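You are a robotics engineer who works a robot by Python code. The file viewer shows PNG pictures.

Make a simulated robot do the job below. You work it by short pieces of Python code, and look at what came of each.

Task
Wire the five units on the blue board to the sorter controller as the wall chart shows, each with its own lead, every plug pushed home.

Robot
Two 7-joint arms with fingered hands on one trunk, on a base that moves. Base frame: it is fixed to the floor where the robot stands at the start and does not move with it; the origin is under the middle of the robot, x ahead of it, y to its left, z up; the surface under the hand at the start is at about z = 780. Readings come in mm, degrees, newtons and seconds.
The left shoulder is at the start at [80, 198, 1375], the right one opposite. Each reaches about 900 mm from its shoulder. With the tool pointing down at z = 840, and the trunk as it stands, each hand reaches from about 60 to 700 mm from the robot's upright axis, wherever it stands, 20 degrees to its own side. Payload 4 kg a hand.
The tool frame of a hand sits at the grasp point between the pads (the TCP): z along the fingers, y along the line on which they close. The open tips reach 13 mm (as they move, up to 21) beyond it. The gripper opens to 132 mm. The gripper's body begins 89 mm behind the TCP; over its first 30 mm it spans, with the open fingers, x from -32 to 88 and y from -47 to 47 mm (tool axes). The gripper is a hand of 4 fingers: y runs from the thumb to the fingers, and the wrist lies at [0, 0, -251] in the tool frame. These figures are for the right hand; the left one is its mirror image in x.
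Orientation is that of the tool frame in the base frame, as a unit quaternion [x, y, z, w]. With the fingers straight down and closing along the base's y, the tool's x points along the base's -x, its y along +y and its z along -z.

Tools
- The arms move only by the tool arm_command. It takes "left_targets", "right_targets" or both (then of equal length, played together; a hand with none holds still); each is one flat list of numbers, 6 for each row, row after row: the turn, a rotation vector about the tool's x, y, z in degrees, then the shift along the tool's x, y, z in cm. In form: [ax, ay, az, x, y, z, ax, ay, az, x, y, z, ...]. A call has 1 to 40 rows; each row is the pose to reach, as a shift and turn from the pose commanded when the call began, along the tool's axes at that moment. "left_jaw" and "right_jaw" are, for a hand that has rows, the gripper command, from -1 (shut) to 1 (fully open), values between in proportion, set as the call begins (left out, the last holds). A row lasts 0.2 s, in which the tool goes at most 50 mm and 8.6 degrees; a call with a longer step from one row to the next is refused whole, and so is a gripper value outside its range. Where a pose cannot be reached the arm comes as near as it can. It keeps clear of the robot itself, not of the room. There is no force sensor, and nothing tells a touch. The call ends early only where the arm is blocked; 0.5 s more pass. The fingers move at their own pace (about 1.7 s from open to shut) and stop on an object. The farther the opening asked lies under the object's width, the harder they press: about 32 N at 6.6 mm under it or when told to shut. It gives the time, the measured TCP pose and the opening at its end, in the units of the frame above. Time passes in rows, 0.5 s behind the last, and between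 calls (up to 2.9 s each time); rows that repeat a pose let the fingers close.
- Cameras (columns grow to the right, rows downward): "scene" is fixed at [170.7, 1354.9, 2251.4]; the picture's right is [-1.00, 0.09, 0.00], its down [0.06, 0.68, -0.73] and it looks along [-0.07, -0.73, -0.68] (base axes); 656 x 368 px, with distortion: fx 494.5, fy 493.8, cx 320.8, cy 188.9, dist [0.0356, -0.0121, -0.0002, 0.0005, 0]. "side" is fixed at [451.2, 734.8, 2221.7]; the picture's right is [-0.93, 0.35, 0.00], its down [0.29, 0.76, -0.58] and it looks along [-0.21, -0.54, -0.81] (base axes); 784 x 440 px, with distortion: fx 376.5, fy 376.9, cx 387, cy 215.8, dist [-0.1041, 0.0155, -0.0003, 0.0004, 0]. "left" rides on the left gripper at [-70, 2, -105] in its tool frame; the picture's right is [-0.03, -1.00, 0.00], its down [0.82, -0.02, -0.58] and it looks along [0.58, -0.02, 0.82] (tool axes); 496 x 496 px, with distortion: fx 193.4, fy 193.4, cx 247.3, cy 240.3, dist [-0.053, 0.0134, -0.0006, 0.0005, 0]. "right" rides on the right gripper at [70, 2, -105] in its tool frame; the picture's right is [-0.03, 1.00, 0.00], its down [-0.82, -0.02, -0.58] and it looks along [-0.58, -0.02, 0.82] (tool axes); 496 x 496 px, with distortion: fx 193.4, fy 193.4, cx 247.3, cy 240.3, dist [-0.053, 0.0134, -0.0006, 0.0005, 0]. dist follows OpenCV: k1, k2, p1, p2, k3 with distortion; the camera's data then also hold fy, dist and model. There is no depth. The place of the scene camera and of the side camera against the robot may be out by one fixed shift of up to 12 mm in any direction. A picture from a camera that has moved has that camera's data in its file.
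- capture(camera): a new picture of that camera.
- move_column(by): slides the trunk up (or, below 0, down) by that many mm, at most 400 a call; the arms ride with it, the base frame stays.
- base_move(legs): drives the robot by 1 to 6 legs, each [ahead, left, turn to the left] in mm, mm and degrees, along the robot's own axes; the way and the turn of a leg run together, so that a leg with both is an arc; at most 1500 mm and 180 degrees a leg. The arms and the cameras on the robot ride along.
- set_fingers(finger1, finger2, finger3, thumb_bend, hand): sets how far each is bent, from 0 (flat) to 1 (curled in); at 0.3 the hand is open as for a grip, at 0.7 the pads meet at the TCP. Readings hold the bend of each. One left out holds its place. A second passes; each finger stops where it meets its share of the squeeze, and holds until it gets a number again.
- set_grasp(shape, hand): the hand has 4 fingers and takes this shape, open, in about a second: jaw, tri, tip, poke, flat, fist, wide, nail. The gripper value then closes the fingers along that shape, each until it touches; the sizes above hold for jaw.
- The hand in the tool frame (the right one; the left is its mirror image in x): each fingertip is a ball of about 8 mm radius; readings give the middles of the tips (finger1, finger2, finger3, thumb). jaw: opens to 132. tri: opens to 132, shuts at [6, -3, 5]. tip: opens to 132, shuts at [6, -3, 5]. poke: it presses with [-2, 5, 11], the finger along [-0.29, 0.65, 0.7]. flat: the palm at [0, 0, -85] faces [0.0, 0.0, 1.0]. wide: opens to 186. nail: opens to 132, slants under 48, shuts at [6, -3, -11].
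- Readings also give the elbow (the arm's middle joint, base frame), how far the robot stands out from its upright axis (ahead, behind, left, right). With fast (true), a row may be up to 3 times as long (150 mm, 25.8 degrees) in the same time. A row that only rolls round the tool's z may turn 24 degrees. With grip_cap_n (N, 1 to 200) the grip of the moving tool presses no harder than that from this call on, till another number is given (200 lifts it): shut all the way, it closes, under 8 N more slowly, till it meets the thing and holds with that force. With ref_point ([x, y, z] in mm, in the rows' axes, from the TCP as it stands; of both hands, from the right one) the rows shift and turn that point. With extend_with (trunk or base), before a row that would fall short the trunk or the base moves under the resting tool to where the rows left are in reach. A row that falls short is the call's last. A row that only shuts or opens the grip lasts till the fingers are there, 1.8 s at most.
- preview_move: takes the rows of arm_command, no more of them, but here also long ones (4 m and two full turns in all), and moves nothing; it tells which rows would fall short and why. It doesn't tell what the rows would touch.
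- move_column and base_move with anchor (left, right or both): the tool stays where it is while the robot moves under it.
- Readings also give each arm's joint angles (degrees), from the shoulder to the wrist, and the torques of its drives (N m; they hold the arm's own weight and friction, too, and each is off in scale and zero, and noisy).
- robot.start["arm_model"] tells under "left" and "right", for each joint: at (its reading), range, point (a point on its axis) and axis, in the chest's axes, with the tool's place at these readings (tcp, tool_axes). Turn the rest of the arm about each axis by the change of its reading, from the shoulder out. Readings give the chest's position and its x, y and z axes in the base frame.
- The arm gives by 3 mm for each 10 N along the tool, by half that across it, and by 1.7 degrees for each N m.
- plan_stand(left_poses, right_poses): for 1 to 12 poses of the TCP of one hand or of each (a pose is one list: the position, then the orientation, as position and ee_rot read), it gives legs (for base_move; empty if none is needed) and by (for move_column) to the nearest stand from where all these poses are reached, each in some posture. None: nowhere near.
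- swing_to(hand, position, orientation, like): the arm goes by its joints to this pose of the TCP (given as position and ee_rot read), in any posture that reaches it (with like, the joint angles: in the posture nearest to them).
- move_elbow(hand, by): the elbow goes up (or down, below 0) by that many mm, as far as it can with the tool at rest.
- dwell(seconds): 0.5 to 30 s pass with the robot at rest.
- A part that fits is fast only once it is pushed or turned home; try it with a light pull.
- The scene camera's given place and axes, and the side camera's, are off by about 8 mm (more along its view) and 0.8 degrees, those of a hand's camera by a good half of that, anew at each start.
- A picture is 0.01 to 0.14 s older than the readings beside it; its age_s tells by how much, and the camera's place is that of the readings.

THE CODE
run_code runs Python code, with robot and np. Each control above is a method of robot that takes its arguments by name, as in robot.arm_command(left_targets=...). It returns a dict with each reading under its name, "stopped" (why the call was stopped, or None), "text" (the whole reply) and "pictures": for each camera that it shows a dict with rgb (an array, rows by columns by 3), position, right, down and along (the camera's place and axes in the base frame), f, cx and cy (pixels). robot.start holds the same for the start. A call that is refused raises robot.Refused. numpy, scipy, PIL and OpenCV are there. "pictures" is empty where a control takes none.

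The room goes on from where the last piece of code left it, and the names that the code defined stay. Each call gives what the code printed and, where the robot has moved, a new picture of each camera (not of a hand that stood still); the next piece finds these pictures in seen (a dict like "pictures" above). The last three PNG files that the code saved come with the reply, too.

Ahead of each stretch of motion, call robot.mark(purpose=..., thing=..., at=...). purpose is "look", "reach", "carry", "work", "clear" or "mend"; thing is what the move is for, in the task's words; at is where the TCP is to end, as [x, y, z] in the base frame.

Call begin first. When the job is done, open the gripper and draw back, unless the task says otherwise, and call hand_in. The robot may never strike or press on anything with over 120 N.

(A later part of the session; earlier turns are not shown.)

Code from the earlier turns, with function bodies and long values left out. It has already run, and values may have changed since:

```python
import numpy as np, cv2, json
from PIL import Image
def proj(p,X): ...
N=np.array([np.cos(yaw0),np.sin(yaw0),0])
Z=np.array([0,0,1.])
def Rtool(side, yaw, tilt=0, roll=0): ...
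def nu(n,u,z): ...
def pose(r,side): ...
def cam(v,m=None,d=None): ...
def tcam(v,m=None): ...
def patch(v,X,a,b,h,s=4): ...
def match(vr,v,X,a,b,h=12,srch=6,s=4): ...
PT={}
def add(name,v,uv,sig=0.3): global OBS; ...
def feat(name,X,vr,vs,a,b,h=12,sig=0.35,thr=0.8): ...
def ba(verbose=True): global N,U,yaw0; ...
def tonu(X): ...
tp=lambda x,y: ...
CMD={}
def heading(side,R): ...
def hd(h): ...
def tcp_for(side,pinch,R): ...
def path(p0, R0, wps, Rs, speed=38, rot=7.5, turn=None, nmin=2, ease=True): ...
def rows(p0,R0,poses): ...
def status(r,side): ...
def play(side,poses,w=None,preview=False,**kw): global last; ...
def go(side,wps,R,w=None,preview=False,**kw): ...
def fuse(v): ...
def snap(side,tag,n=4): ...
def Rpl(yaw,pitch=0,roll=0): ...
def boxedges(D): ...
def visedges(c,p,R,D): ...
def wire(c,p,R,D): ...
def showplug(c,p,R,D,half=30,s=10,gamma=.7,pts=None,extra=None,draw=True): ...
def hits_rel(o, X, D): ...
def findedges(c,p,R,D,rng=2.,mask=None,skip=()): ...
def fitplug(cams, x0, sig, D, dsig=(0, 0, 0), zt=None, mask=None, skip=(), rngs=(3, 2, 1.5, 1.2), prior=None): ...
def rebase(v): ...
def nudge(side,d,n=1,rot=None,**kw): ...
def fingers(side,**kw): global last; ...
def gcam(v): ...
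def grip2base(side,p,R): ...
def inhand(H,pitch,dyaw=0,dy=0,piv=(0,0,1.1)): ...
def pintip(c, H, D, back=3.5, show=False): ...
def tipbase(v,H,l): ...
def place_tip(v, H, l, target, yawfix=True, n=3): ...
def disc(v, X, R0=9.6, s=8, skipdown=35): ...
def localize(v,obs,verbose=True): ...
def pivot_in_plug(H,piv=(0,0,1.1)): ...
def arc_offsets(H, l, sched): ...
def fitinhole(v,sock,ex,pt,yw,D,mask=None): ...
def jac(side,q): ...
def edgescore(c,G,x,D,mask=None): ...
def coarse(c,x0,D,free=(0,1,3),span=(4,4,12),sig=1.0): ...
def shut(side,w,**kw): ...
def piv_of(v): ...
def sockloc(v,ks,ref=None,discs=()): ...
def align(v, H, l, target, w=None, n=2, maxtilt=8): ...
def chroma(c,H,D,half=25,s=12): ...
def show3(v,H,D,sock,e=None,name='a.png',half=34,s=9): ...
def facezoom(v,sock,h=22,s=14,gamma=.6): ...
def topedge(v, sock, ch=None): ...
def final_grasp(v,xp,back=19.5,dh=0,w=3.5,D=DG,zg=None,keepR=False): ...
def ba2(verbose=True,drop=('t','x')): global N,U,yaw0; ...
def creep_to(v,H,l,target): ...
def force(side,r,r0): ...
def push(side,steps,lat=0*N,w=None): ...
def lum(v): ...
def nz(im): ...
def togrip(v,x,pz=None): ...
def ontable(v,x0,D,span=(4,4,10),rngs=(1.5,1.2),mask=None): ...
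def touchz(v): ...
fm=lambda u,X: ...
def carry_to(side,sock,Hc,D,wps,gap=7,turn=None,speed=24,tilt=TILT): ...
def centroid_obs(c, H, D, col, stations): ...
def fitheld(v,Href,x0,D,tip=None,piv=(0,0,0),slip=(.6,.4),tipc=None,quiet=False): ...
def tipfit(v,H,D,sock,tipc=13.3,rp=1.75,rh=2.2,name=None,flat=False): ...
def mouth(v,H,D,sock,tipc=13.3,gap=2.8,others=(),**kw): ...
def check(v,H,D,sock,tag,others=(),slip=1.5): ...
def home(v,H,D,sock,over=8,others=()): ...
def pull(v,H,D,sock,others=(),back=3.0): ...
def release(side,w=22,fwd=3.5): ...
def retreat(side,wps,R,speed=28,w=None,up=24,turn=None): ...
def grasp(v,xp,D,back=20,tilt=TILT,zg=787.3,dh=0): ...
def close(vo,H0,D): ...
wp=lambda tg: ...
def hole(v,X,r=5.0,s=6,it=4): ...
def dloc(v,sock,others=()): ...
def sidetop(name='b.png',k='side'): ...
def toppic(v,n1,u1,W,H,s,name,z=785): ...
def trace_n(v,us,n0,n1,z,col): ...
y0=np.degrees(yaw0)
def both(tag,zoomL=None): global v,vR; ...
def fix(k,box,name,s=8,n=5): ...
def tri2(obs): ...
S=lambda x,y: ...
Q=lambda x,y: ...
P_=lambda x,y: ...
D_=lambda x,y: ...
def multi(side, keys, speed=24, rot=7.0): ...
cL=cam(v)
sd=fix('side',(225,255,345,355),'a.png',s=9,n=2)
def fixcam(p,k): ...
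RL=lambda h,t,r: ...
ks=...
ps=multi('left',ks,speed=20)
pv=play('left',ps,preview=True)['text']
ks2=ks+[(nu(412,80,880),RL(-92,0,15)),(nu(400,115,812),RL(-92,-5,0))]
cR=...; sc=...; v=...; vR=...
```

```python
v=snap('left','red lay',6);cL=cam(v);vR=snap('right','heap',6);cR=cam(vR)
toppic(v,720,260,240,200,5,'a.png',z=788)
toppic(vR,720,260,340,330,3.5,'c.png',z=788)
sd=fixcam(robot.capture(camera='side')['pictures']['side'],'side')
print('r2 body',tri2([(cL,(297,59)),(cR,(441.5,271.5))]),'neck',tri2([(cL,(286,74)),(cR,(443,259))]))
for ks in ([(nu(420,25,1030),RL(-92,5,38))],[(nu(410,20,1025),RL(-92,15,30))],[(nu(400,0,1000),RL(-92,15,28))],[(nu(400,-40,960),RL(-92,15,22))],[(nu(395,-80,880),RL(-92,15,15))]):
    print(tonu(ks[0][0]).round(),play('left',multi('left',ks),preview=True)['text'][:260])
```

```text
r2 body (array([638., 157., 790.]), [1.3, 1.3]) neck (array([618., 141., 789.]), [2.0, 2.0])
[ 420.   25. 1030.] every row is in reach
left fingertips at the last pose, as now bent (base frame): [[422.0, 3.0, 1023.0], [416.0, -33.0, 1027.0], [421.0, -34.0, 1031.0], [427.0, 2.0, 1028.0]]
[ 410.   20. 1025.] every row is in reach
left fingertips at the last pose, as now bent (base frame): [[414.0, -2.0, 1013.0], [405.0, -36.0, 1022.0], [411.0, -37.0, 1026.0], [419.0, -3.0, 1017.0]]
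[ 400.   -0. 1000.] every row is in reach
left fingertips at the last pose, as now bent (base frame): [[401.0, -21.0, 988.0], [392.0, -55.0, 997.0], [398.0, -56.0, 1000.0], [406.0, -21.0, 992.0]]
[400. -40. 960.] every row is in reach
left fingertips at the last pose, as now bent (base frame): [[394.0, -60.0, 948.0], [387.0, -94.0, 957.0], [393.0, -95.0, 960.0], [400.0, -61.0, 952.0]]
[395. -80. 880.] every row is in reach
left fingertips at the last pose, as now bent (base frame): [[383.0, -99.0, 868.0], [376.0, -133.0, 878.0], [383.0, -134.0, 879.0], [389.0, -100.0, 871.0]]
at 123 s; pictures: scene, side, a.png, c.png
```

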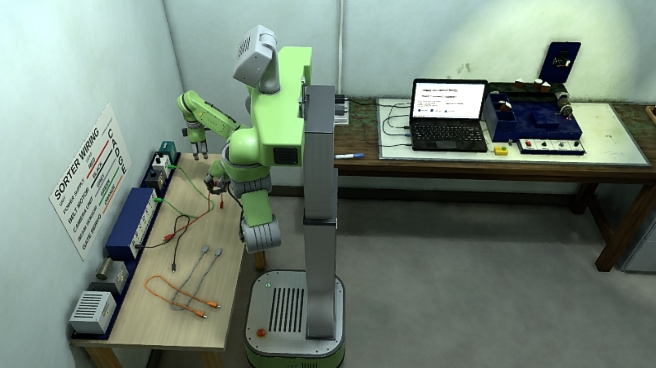

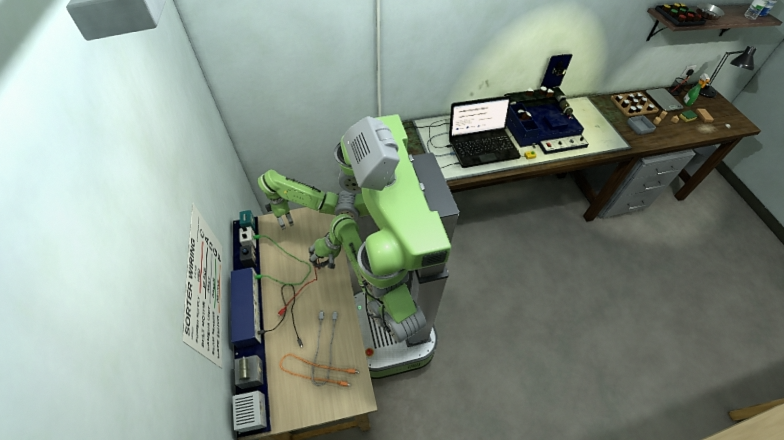

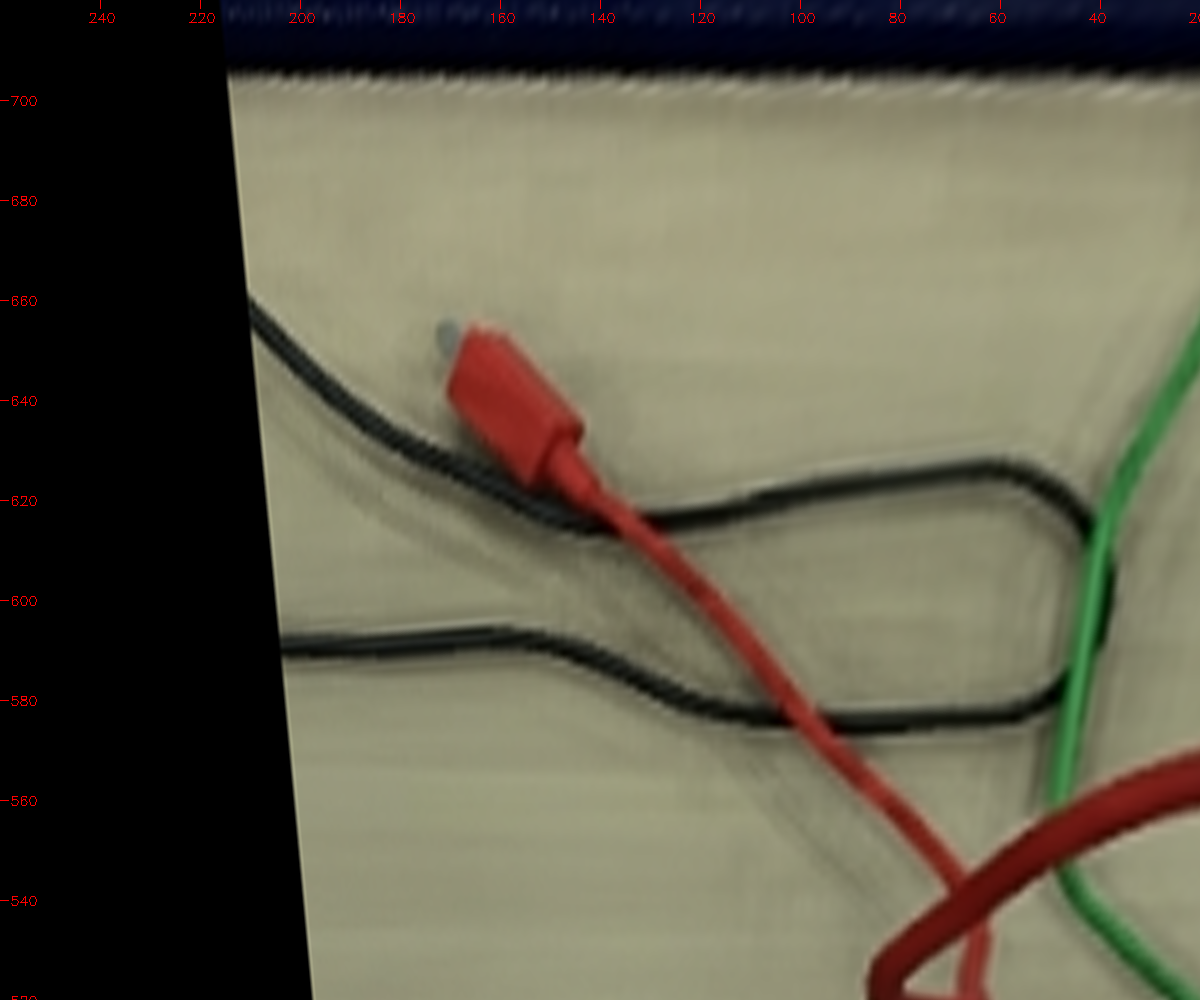

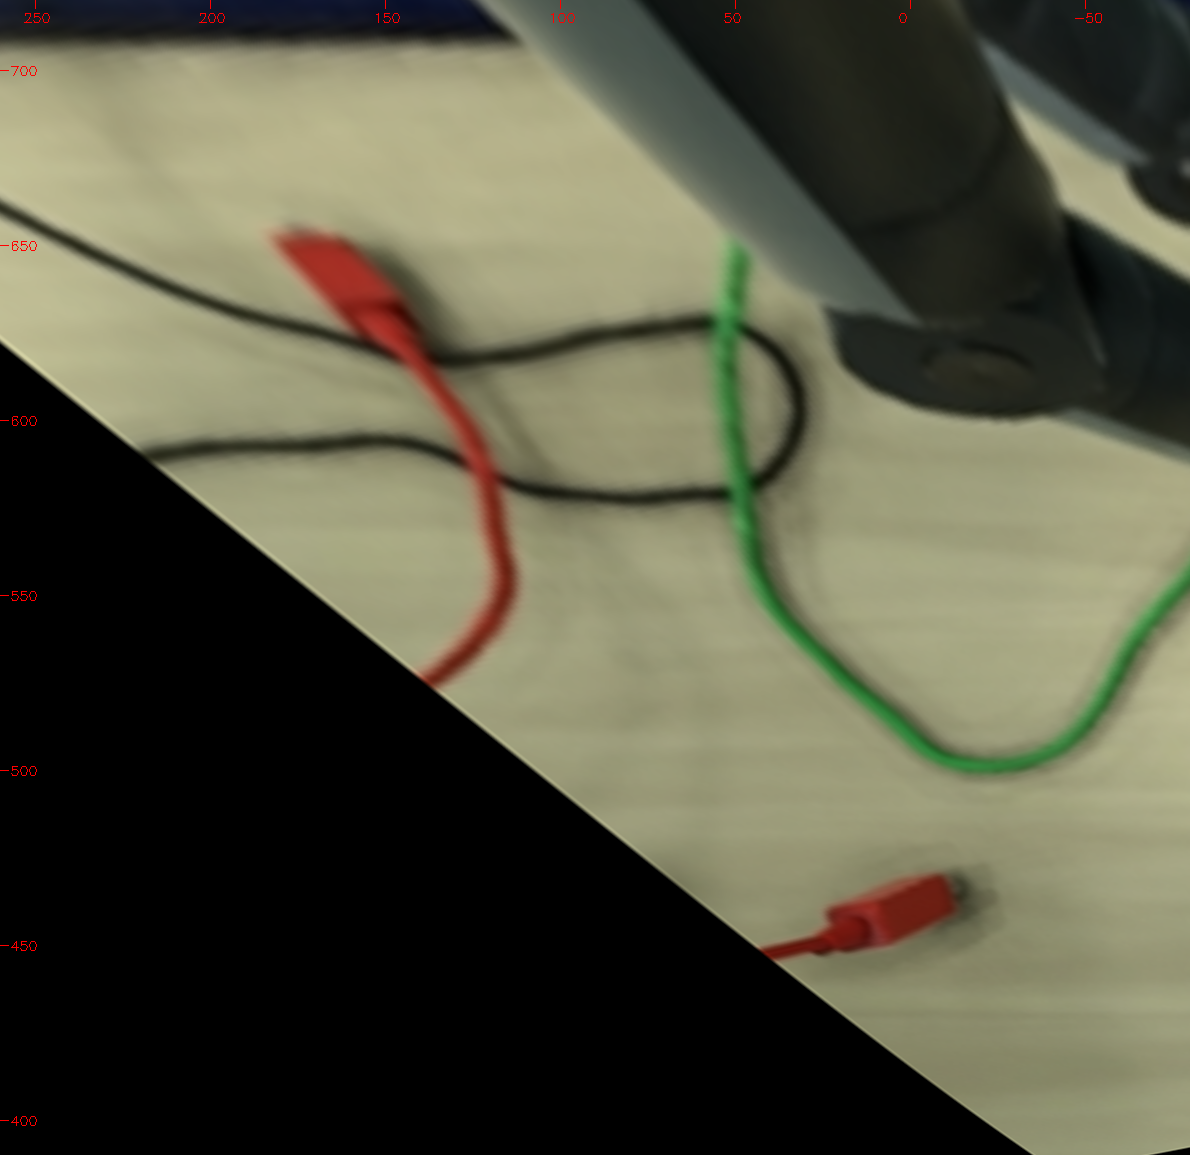

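```python
ks=[(nu(575,100,1045),RL(-92,0,38)),(nu(645,120,1120),RL(-92,-5,40)),(nu(668,88,1116),RL(-92,-5,40))]
ps=multi('left',ks,speed=22);pv=play('left',ps,preview=True)['text'];print(len(ps),pv[:200])
if pv.startswith('every'):
    robot.mark(purpose='mend',thing='red lead: shift its plug clear of the black cord',at=ps[-1][0].tolist())
    play('left',ps)
    vR=snap('right','heap',1);cR=cam(vR);v=snap('left','red lay',1)
    Image.fromarray(cv2.resize(cR['rgb'],None,fx=2,fy=2,interpolation=cv2.INTER_CUBIC)).save('c.png')
    Image.fromarray(cv2.resize(cam(v)['rgb'],None,fx=2,fy=2,interpolation=cv2.INTER_CUBIC)).save('a.png')
    sc=fixcam(fix('scene',(115,160,255,275),'b.png',s=8,n=1),'scene')
```

```text
17 every row is in reach
left fingertips at the last pose, as now bent (base frame): [[673.0, 32.0, 1114.0], [670.0, -4.0, 1113.0], [675.0, -5.0, 1118.0], [677.0, 31.0, 1120.0]]
t=127.3 stop=None left pinch nu=[ 665.55   85.57 1115.29] head=-96.79 zax=[ 0.6437  0.0658 -0.7624] w=0.0 meas-cmd=[-2.37 -2.44 -0.62] rot=[ 0.3  -0.03 -0.26]
  tips [[-17.3, 5.1, 5.2], [17.6, 3.2, 5.4], [18.1, -4.1, 4.7], [-17.4, -2.3, 4.1]] bend [0.71, 0.72, 0.72, 0.7]
  q [-42.6, -11.9, 84.8, 73.6, 87.3, 149.2, -40.9] tau [-0.38, 9.42, 11.14, 4.47, -0.38, -0.58, 0.01] chest z 1257.3
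at 130 s; pictures: scene, left, side, c.png, a.png, b.png
```

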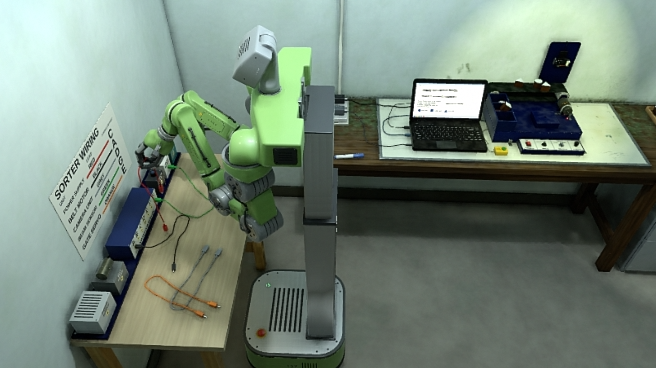

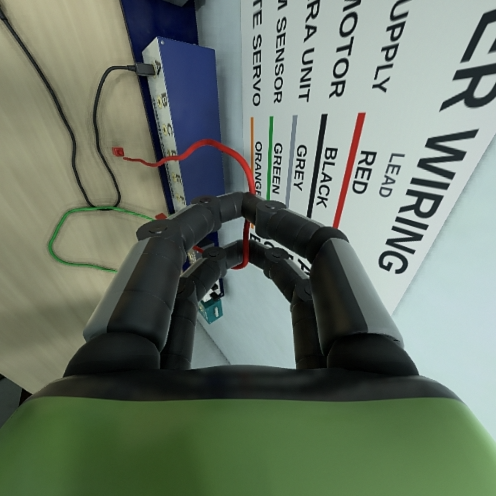

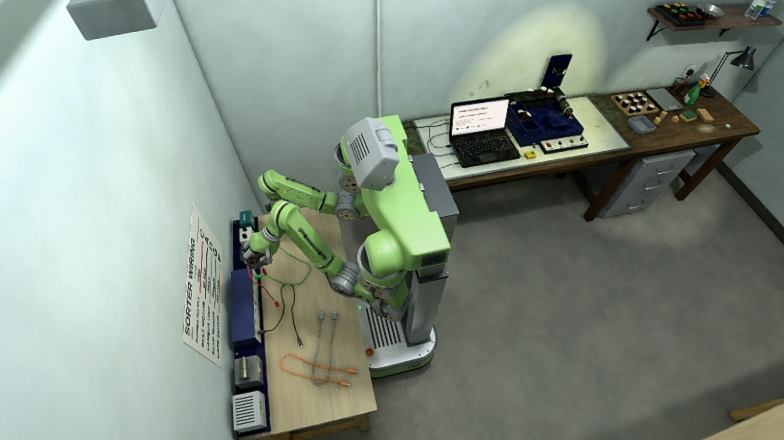

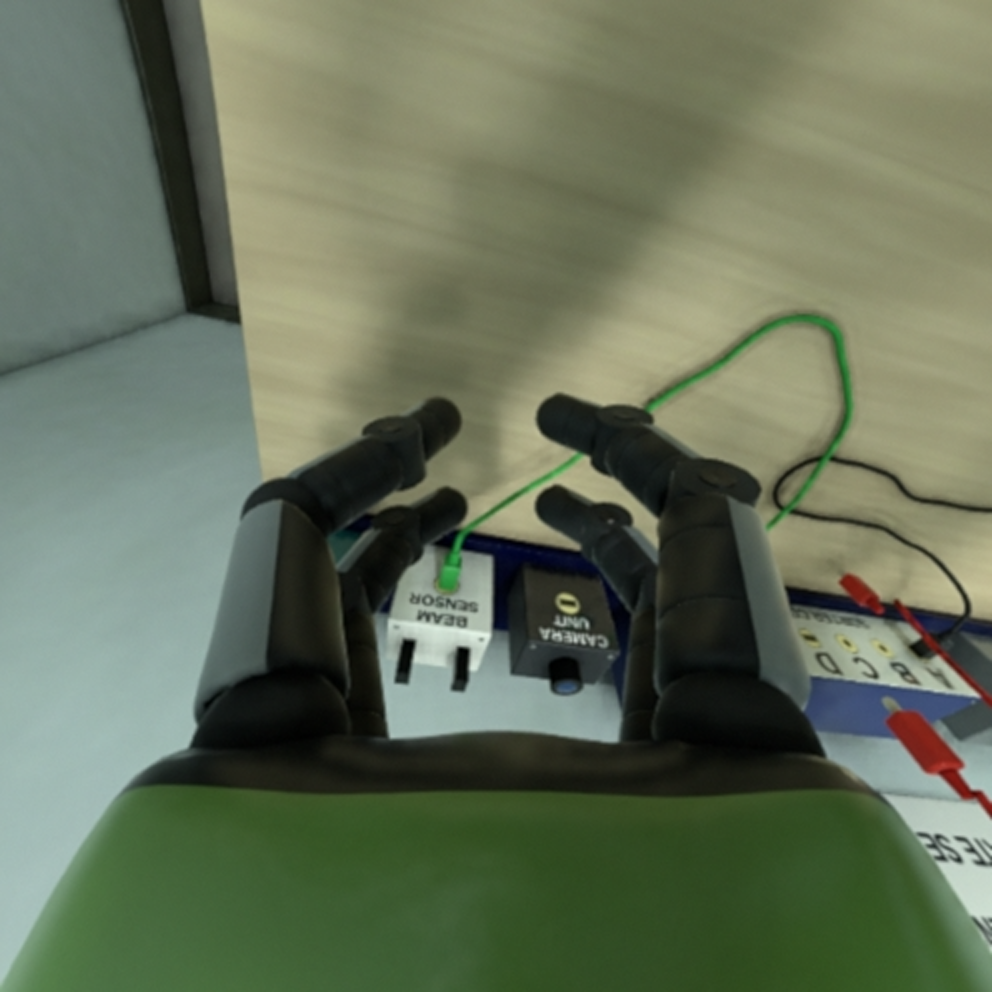

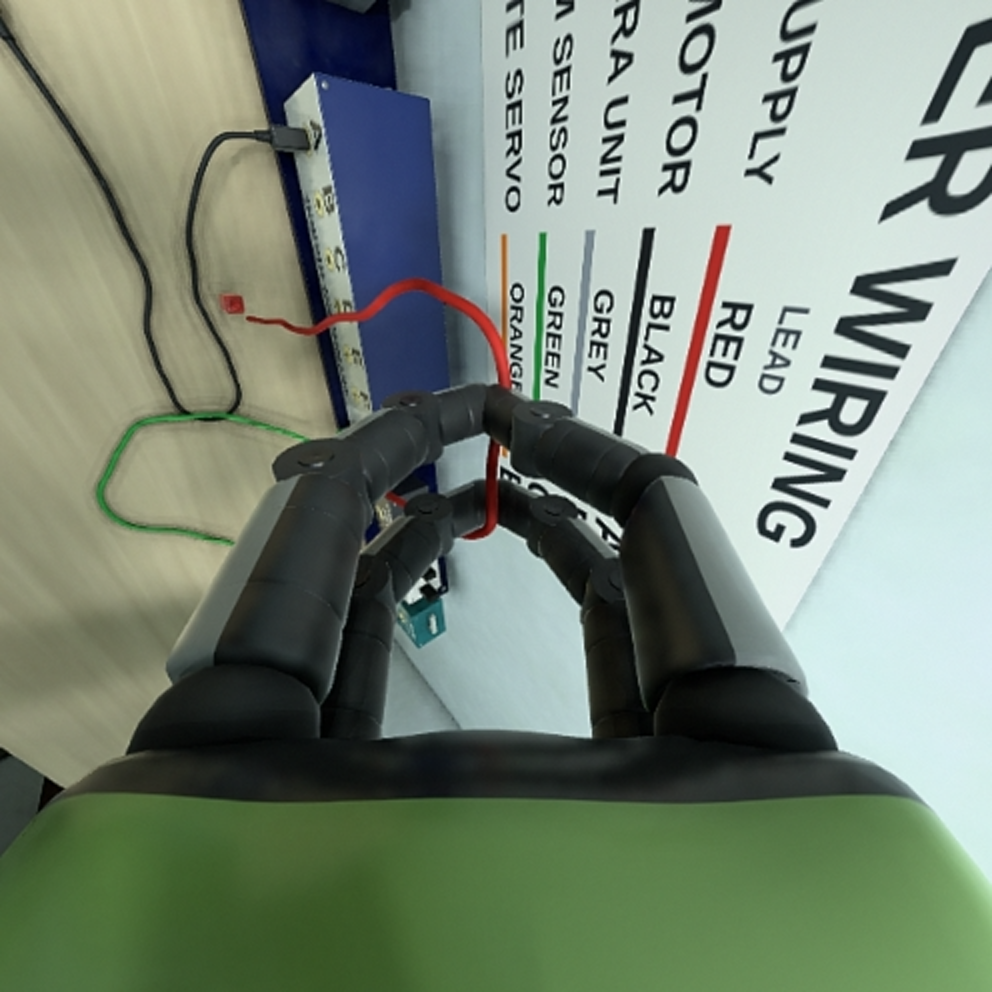

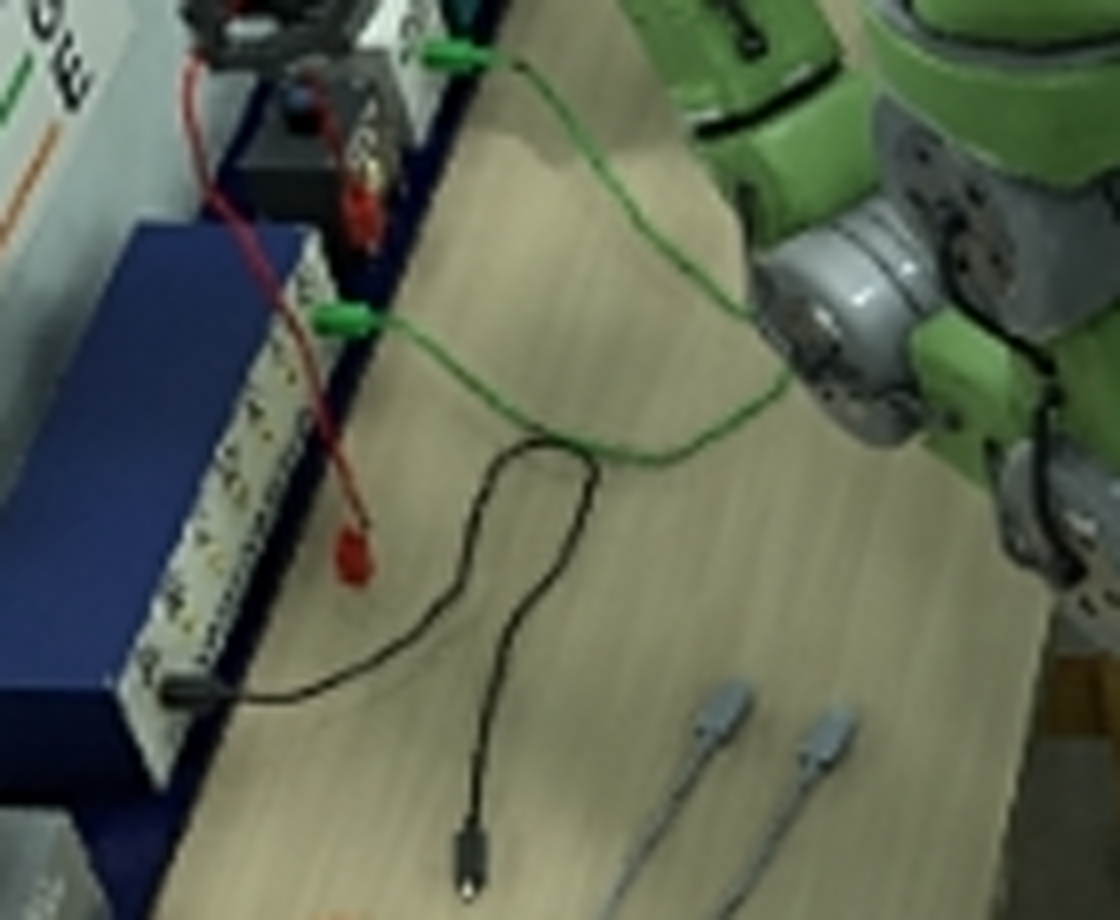

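```python
def redblob(c,uv0,r=14):
    im=c['rgb'].astype(float);x0,y0_=int(uv0[0]),int(uv0[1]);sub=im[y0_-r:y0_+r+1,x0-r:x0+r+1]
    m=((sub[...,0]-sub[...,1])/(sub.sum(2)+30)>.22).astype(np.uint8);m=cv2.erode(m,np.ones((3,3),np.uint8))
    yy,xx=np.nonzero(m);return np.array([xx.mean()+x0-r,yy.mean()+y0_-r])
for i in range(4):
    v=snap('left','red lay',1);vR=snap('right','heap',1);cL=cam(v);cR=cam(vR)
    a=redblob(cL,(118,152));b=redblob(cR,(432,297));print(a.round(1),b.round(1),tri2([(cL,a),(cR,b)]))
Image.fromarray(cv2.resize(cR['rgb'][250:430,376:496],None,fx=6,fy=6,interpolation=cv2.INTER_CUBIC)).save('c.png')
Image.fromarray(cv2.resize(cL['rgb'][100:230,70:220],None,fx=6,fy=6,interpolation=cv2.INTER_CUBIC)).save('a.png')
```

```text
[131.6 156.3] [430.3 298. ] (array([666., 125., 829.]), [1.8, 1.8])
[123.2 152.2] [427.8 290.9] (array([661., 130., 816.]), [4.8, 4.8])
code89:4: RuntimeWarning: Mean of empty slice.
  yy,xx=np.nonzero(m);return np.array([xx.mean()+x0-r,yy.mean()+y0_-r])
numpy/_core/_methods.py:144: RuntimeWarning: invalid value encountered in scalar divide
  ret = ret.dtype.type(ret / rcount)
[nan nan] [434.1 289. ] (array([nan, nan, nan]), [nan, nan])
[126.7 156.6] [425.4 297. ] (array([665., 123., 825.]), [6.9, 6.9])
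at 136 s; pictures: c.png, a.png
```

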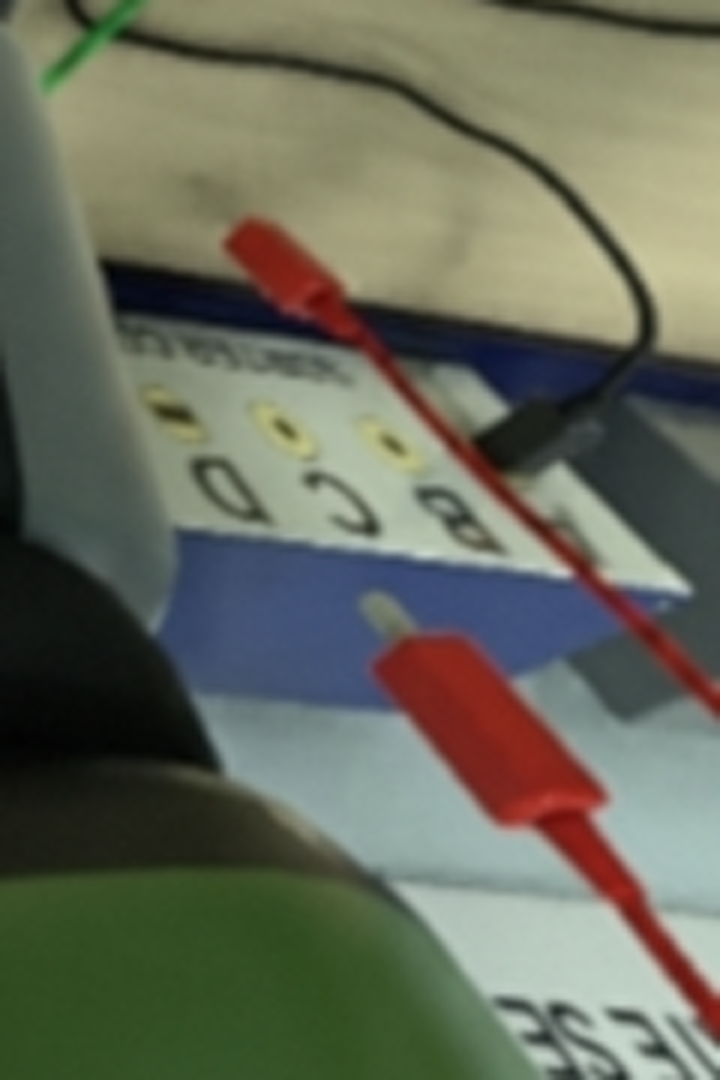

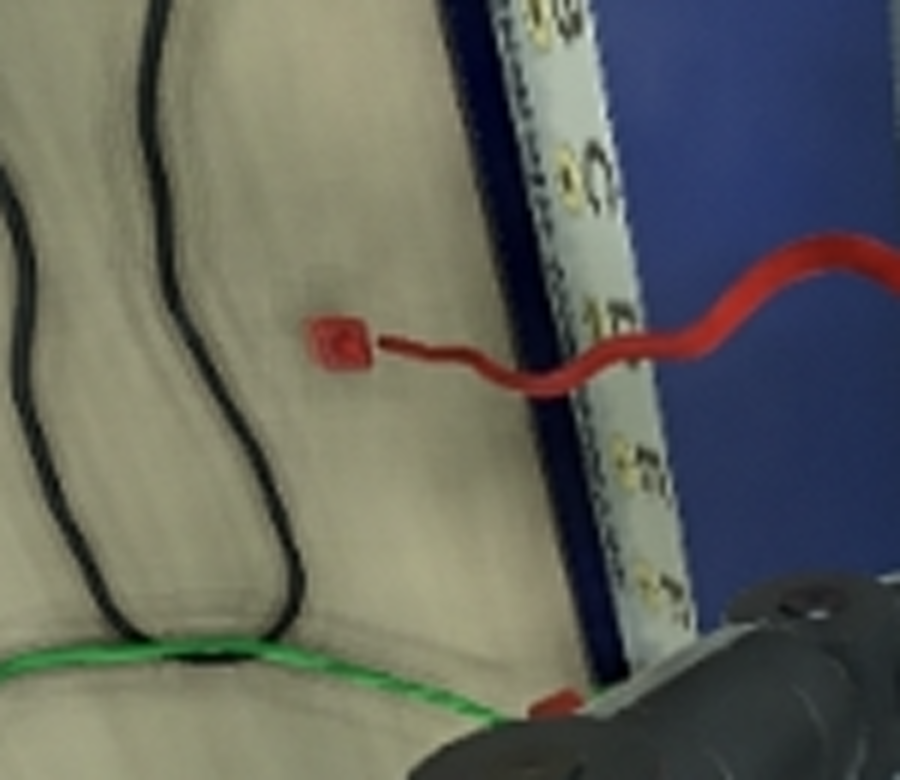

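```python
ks=[(nu(706,78,1114),RL(-92,-5,40)),(nu(708,77,1106),RL(-92,-5,40)),(nu(702,74,1078),RL(-92,-5,38)),(nu(648,35,1025),RL(-92,-3,32)),(nu(606,0,966),RL(-92,0,24)),(nu(590,12,950),RL(-92,0,22)),(nu(525,55,895),RL(-92,0,12)),(nu(472,88,815),RL(-92,-5,0))]
ps=multi('left',ks,speed=20);pv=play('left',ps,preview=True)['text'];print(len(ps),pv[:200])
if pv.startswith('every'):
    robot.mark(purpose='carry',thing='red lead, laid out free on the table',at=ps[-1][0].tolist())
    play('left',ps)
    vR=snap('right','heap',2);cR=cam(vR);v=snap('left','red lay',2)
    Image.fromarray(cv2.resize(cR['rgb'],None,fx=2,fy=2,interpolation=cv2.INTER_CUBIC)).save('c.png')
    Image.fromarray(cv2.resize(cam(v)['rgb'],None,fx=2,fy=2,interpolation=cv2.INTER_CUBIC)).save('a.png')
    sc=fixcam(fix('scene',(115,160,255,275),'b.png',s=8,n=2),'scene')
```

```text
29 every row is in reach
left fingertips at the last pose, as now bent (base frame): [[480.0, 59.0, 817.0], [476.0, 23.0, 814.0], [482.0, 22.0, 814.0], [487.0, 57.0, 818.0]]
t=145.4 stop=None left pinch nu=[471.91  89.02 812.64] head=-100.16 zax=[ 0.0016  0.0878 -0.9961] w=0.0 meas-cmd=[ 0.05  1.01 -2.35] rot=[ 0.04  0.12 -0.4 ]
  tips [[-17.3, 5.1, 5.2], [17.6, 3.2, 5.4], [18.1, -4.1, 4.7], [-18.6, -0.9, 3.3]] bend [0.71, 0.72, 0.72, 0.7]
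  q [-46.5, -34.2, 64.0, 81.4, 111.7, 153.0, -22.1] tau [-0.23, 4.6, 10.52, 5.72, -0.06, 0.16, -0.01] chest z 1259.2
at 145 s; pictures: scene, left, side, c.png, a.png, b.png
```

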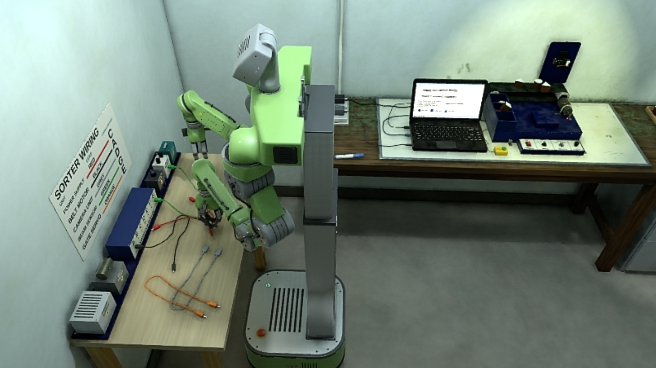

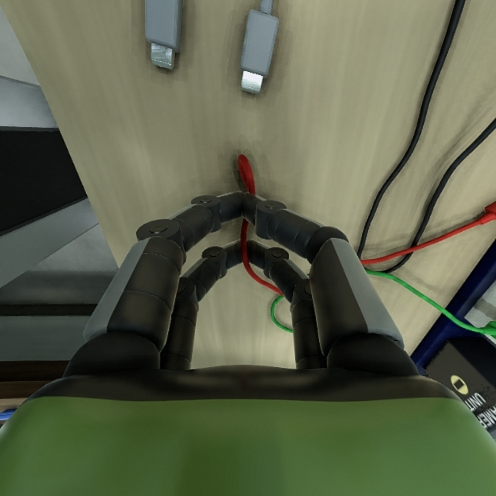

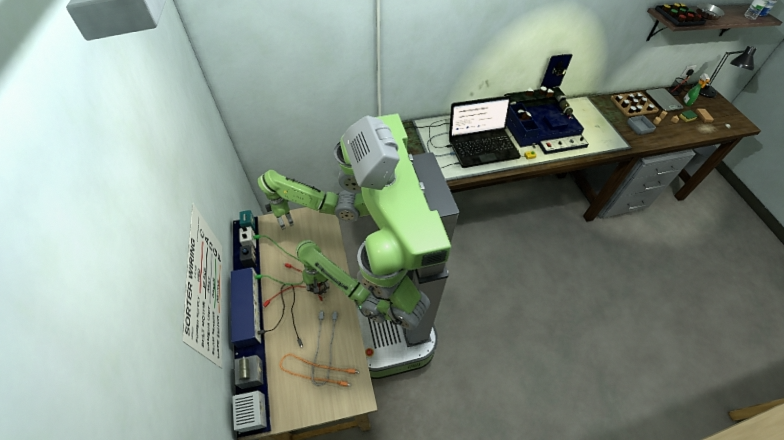

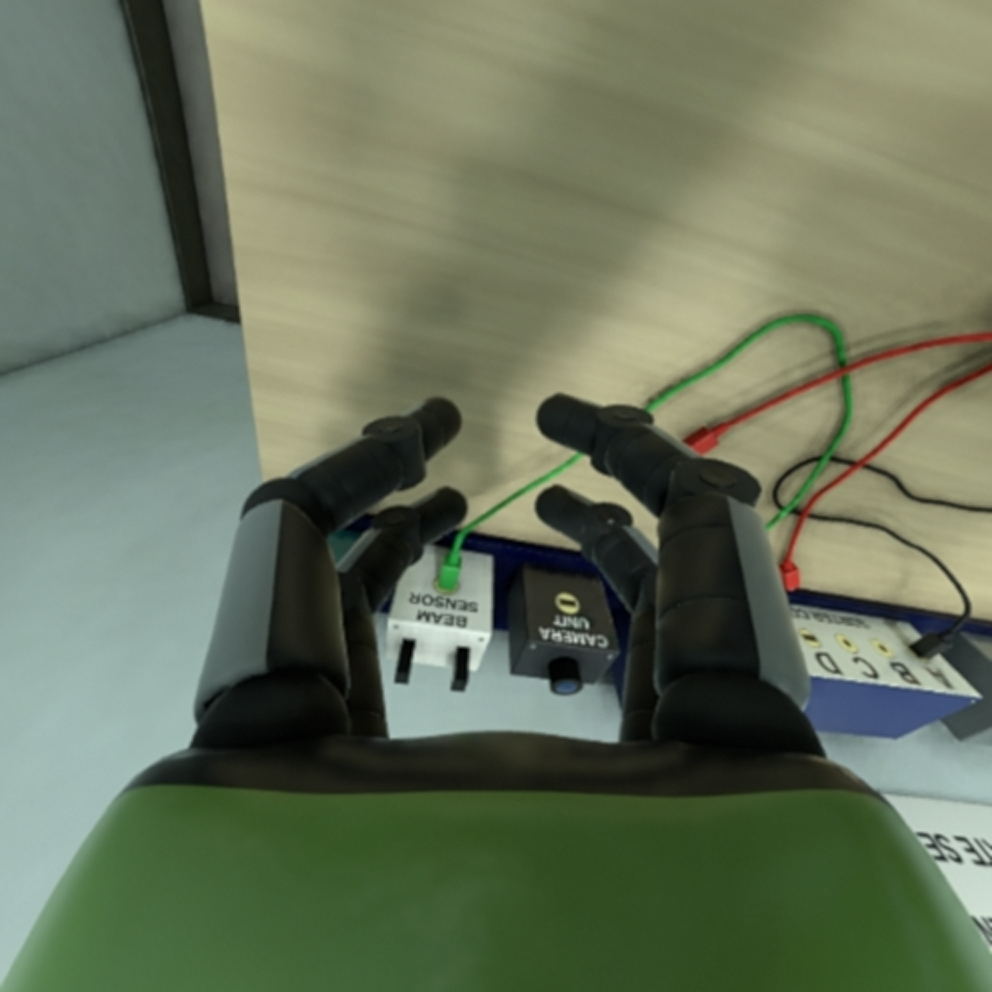

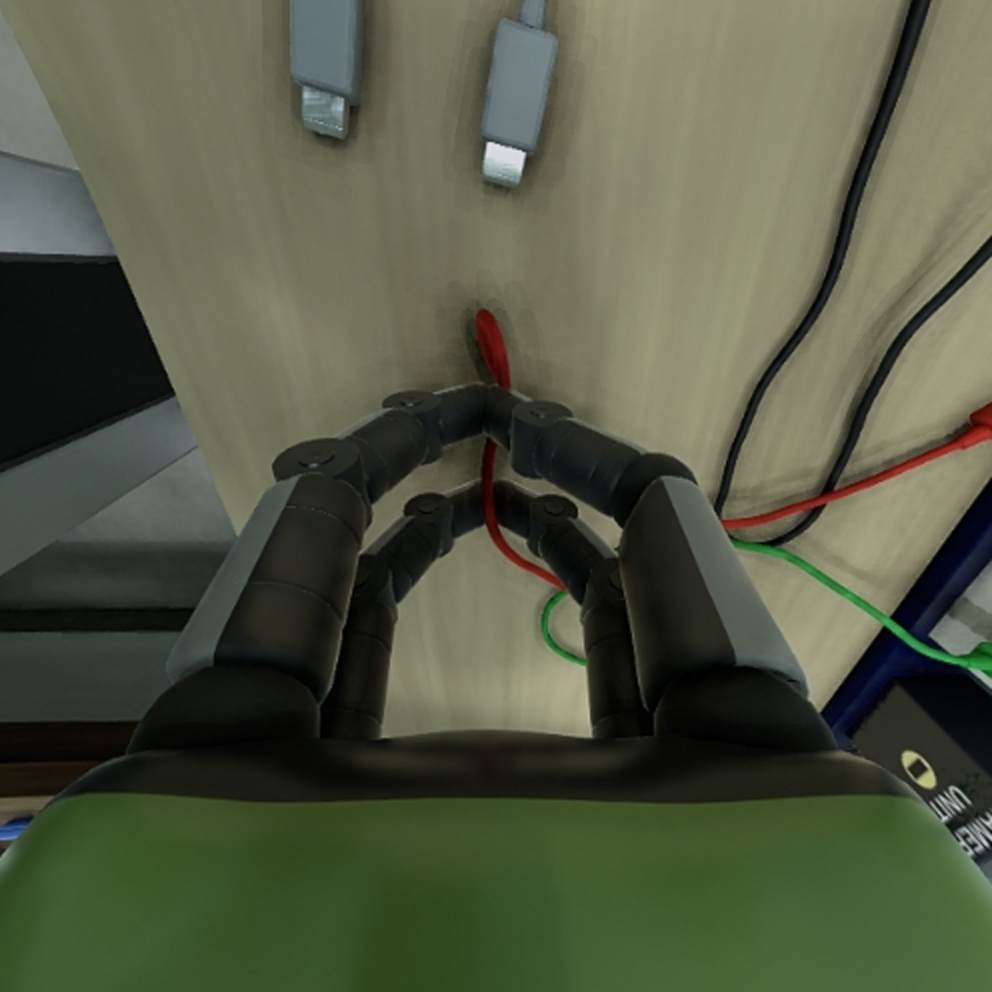

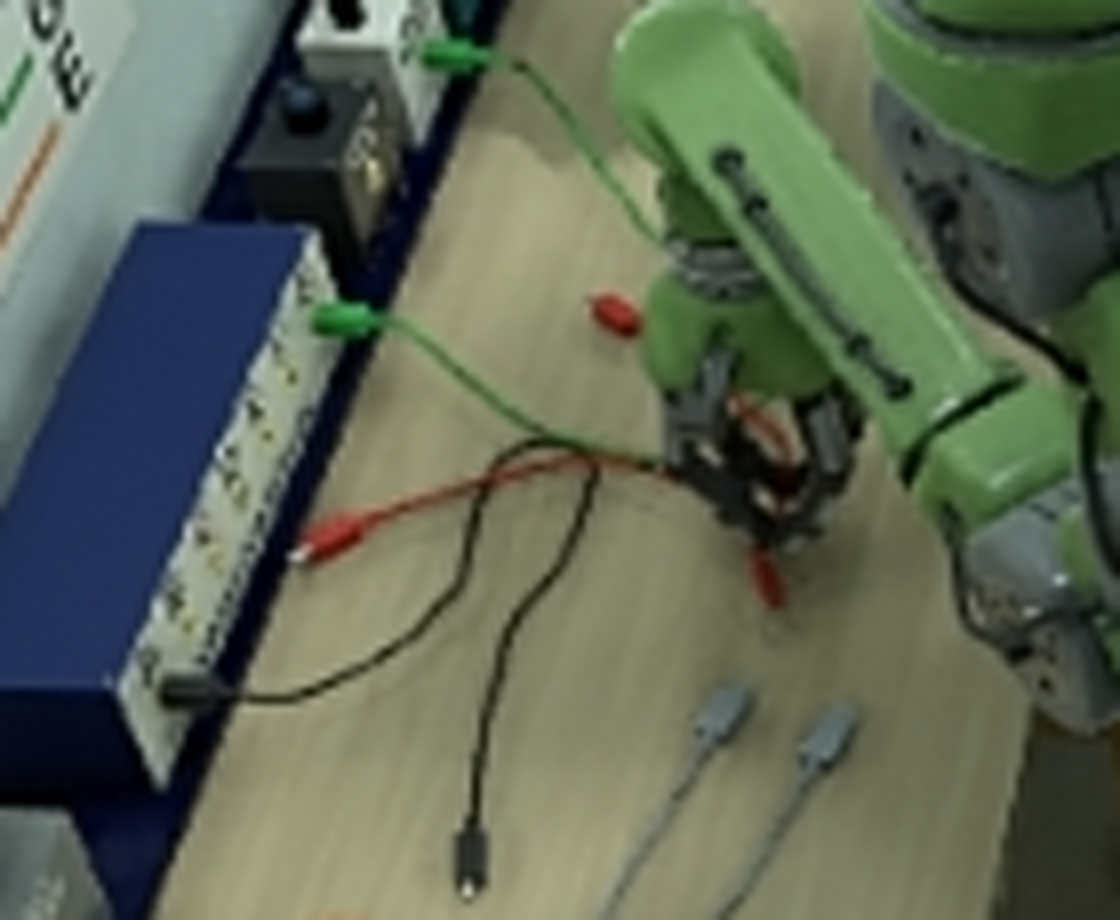

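```python
vUSB=snap('left','usb plugs',8)
toppic(vUSB,520,250,100,130,9,'a.png',z=787)
robot.mark(purpose='clear',thing='red lead cord',at=tcp_for('left',nu(480,89,850),CMD['left'][1]).tolist())
p,R=CMD['left']
play('left',[(p-Z*4,R),(p-Z*8,R),(p-Z*8,R),(p-Z*6,R),(p+Z*6,R),(p+Z*24+N*2,R),(p+Z*38+N*8,R)],w=24)
vR=snap('right','heap',3);cR=cam(vR);v=snap('left','red released',3)
Image.fromarray(cv2.resize(cam(v)['rgb'],None,fx=2,fy=2,interpolation=cv2.INTER_CUBIC)).save('c.png')
toppic(v,730,250,400,340,3.2,'b.png',z=787)
```

```text
t=147.3 stop=None left pinch nu=[479.06  86.85 851.27] head=-100.16 zax=[ 0.0002  0.0863 -0.9963] w=13.5 meas-cmd=[-0.8  -1.15 -1.75] rot=[-0.04  0.2  -0.4 ]
  tips [[-18.2, 7.2, 1.9], [18.1, 7.8, 3.1], [17.5, -6.8, 2.3], [-19.8, -12.2, 2.4]] bend [0.71, 0.71, 0.71, 0.65]
  q [-45.6, -37.8, 76.5, 74.9, 105.6, 159.8, -29.4] tau [-0.65, 5.48, 10.76, 5.65, -0.24, 0.0, 0.06] chest z 1259.1
at 147 s; pictures: scene, left, side, a.png, c.png, b.png
```

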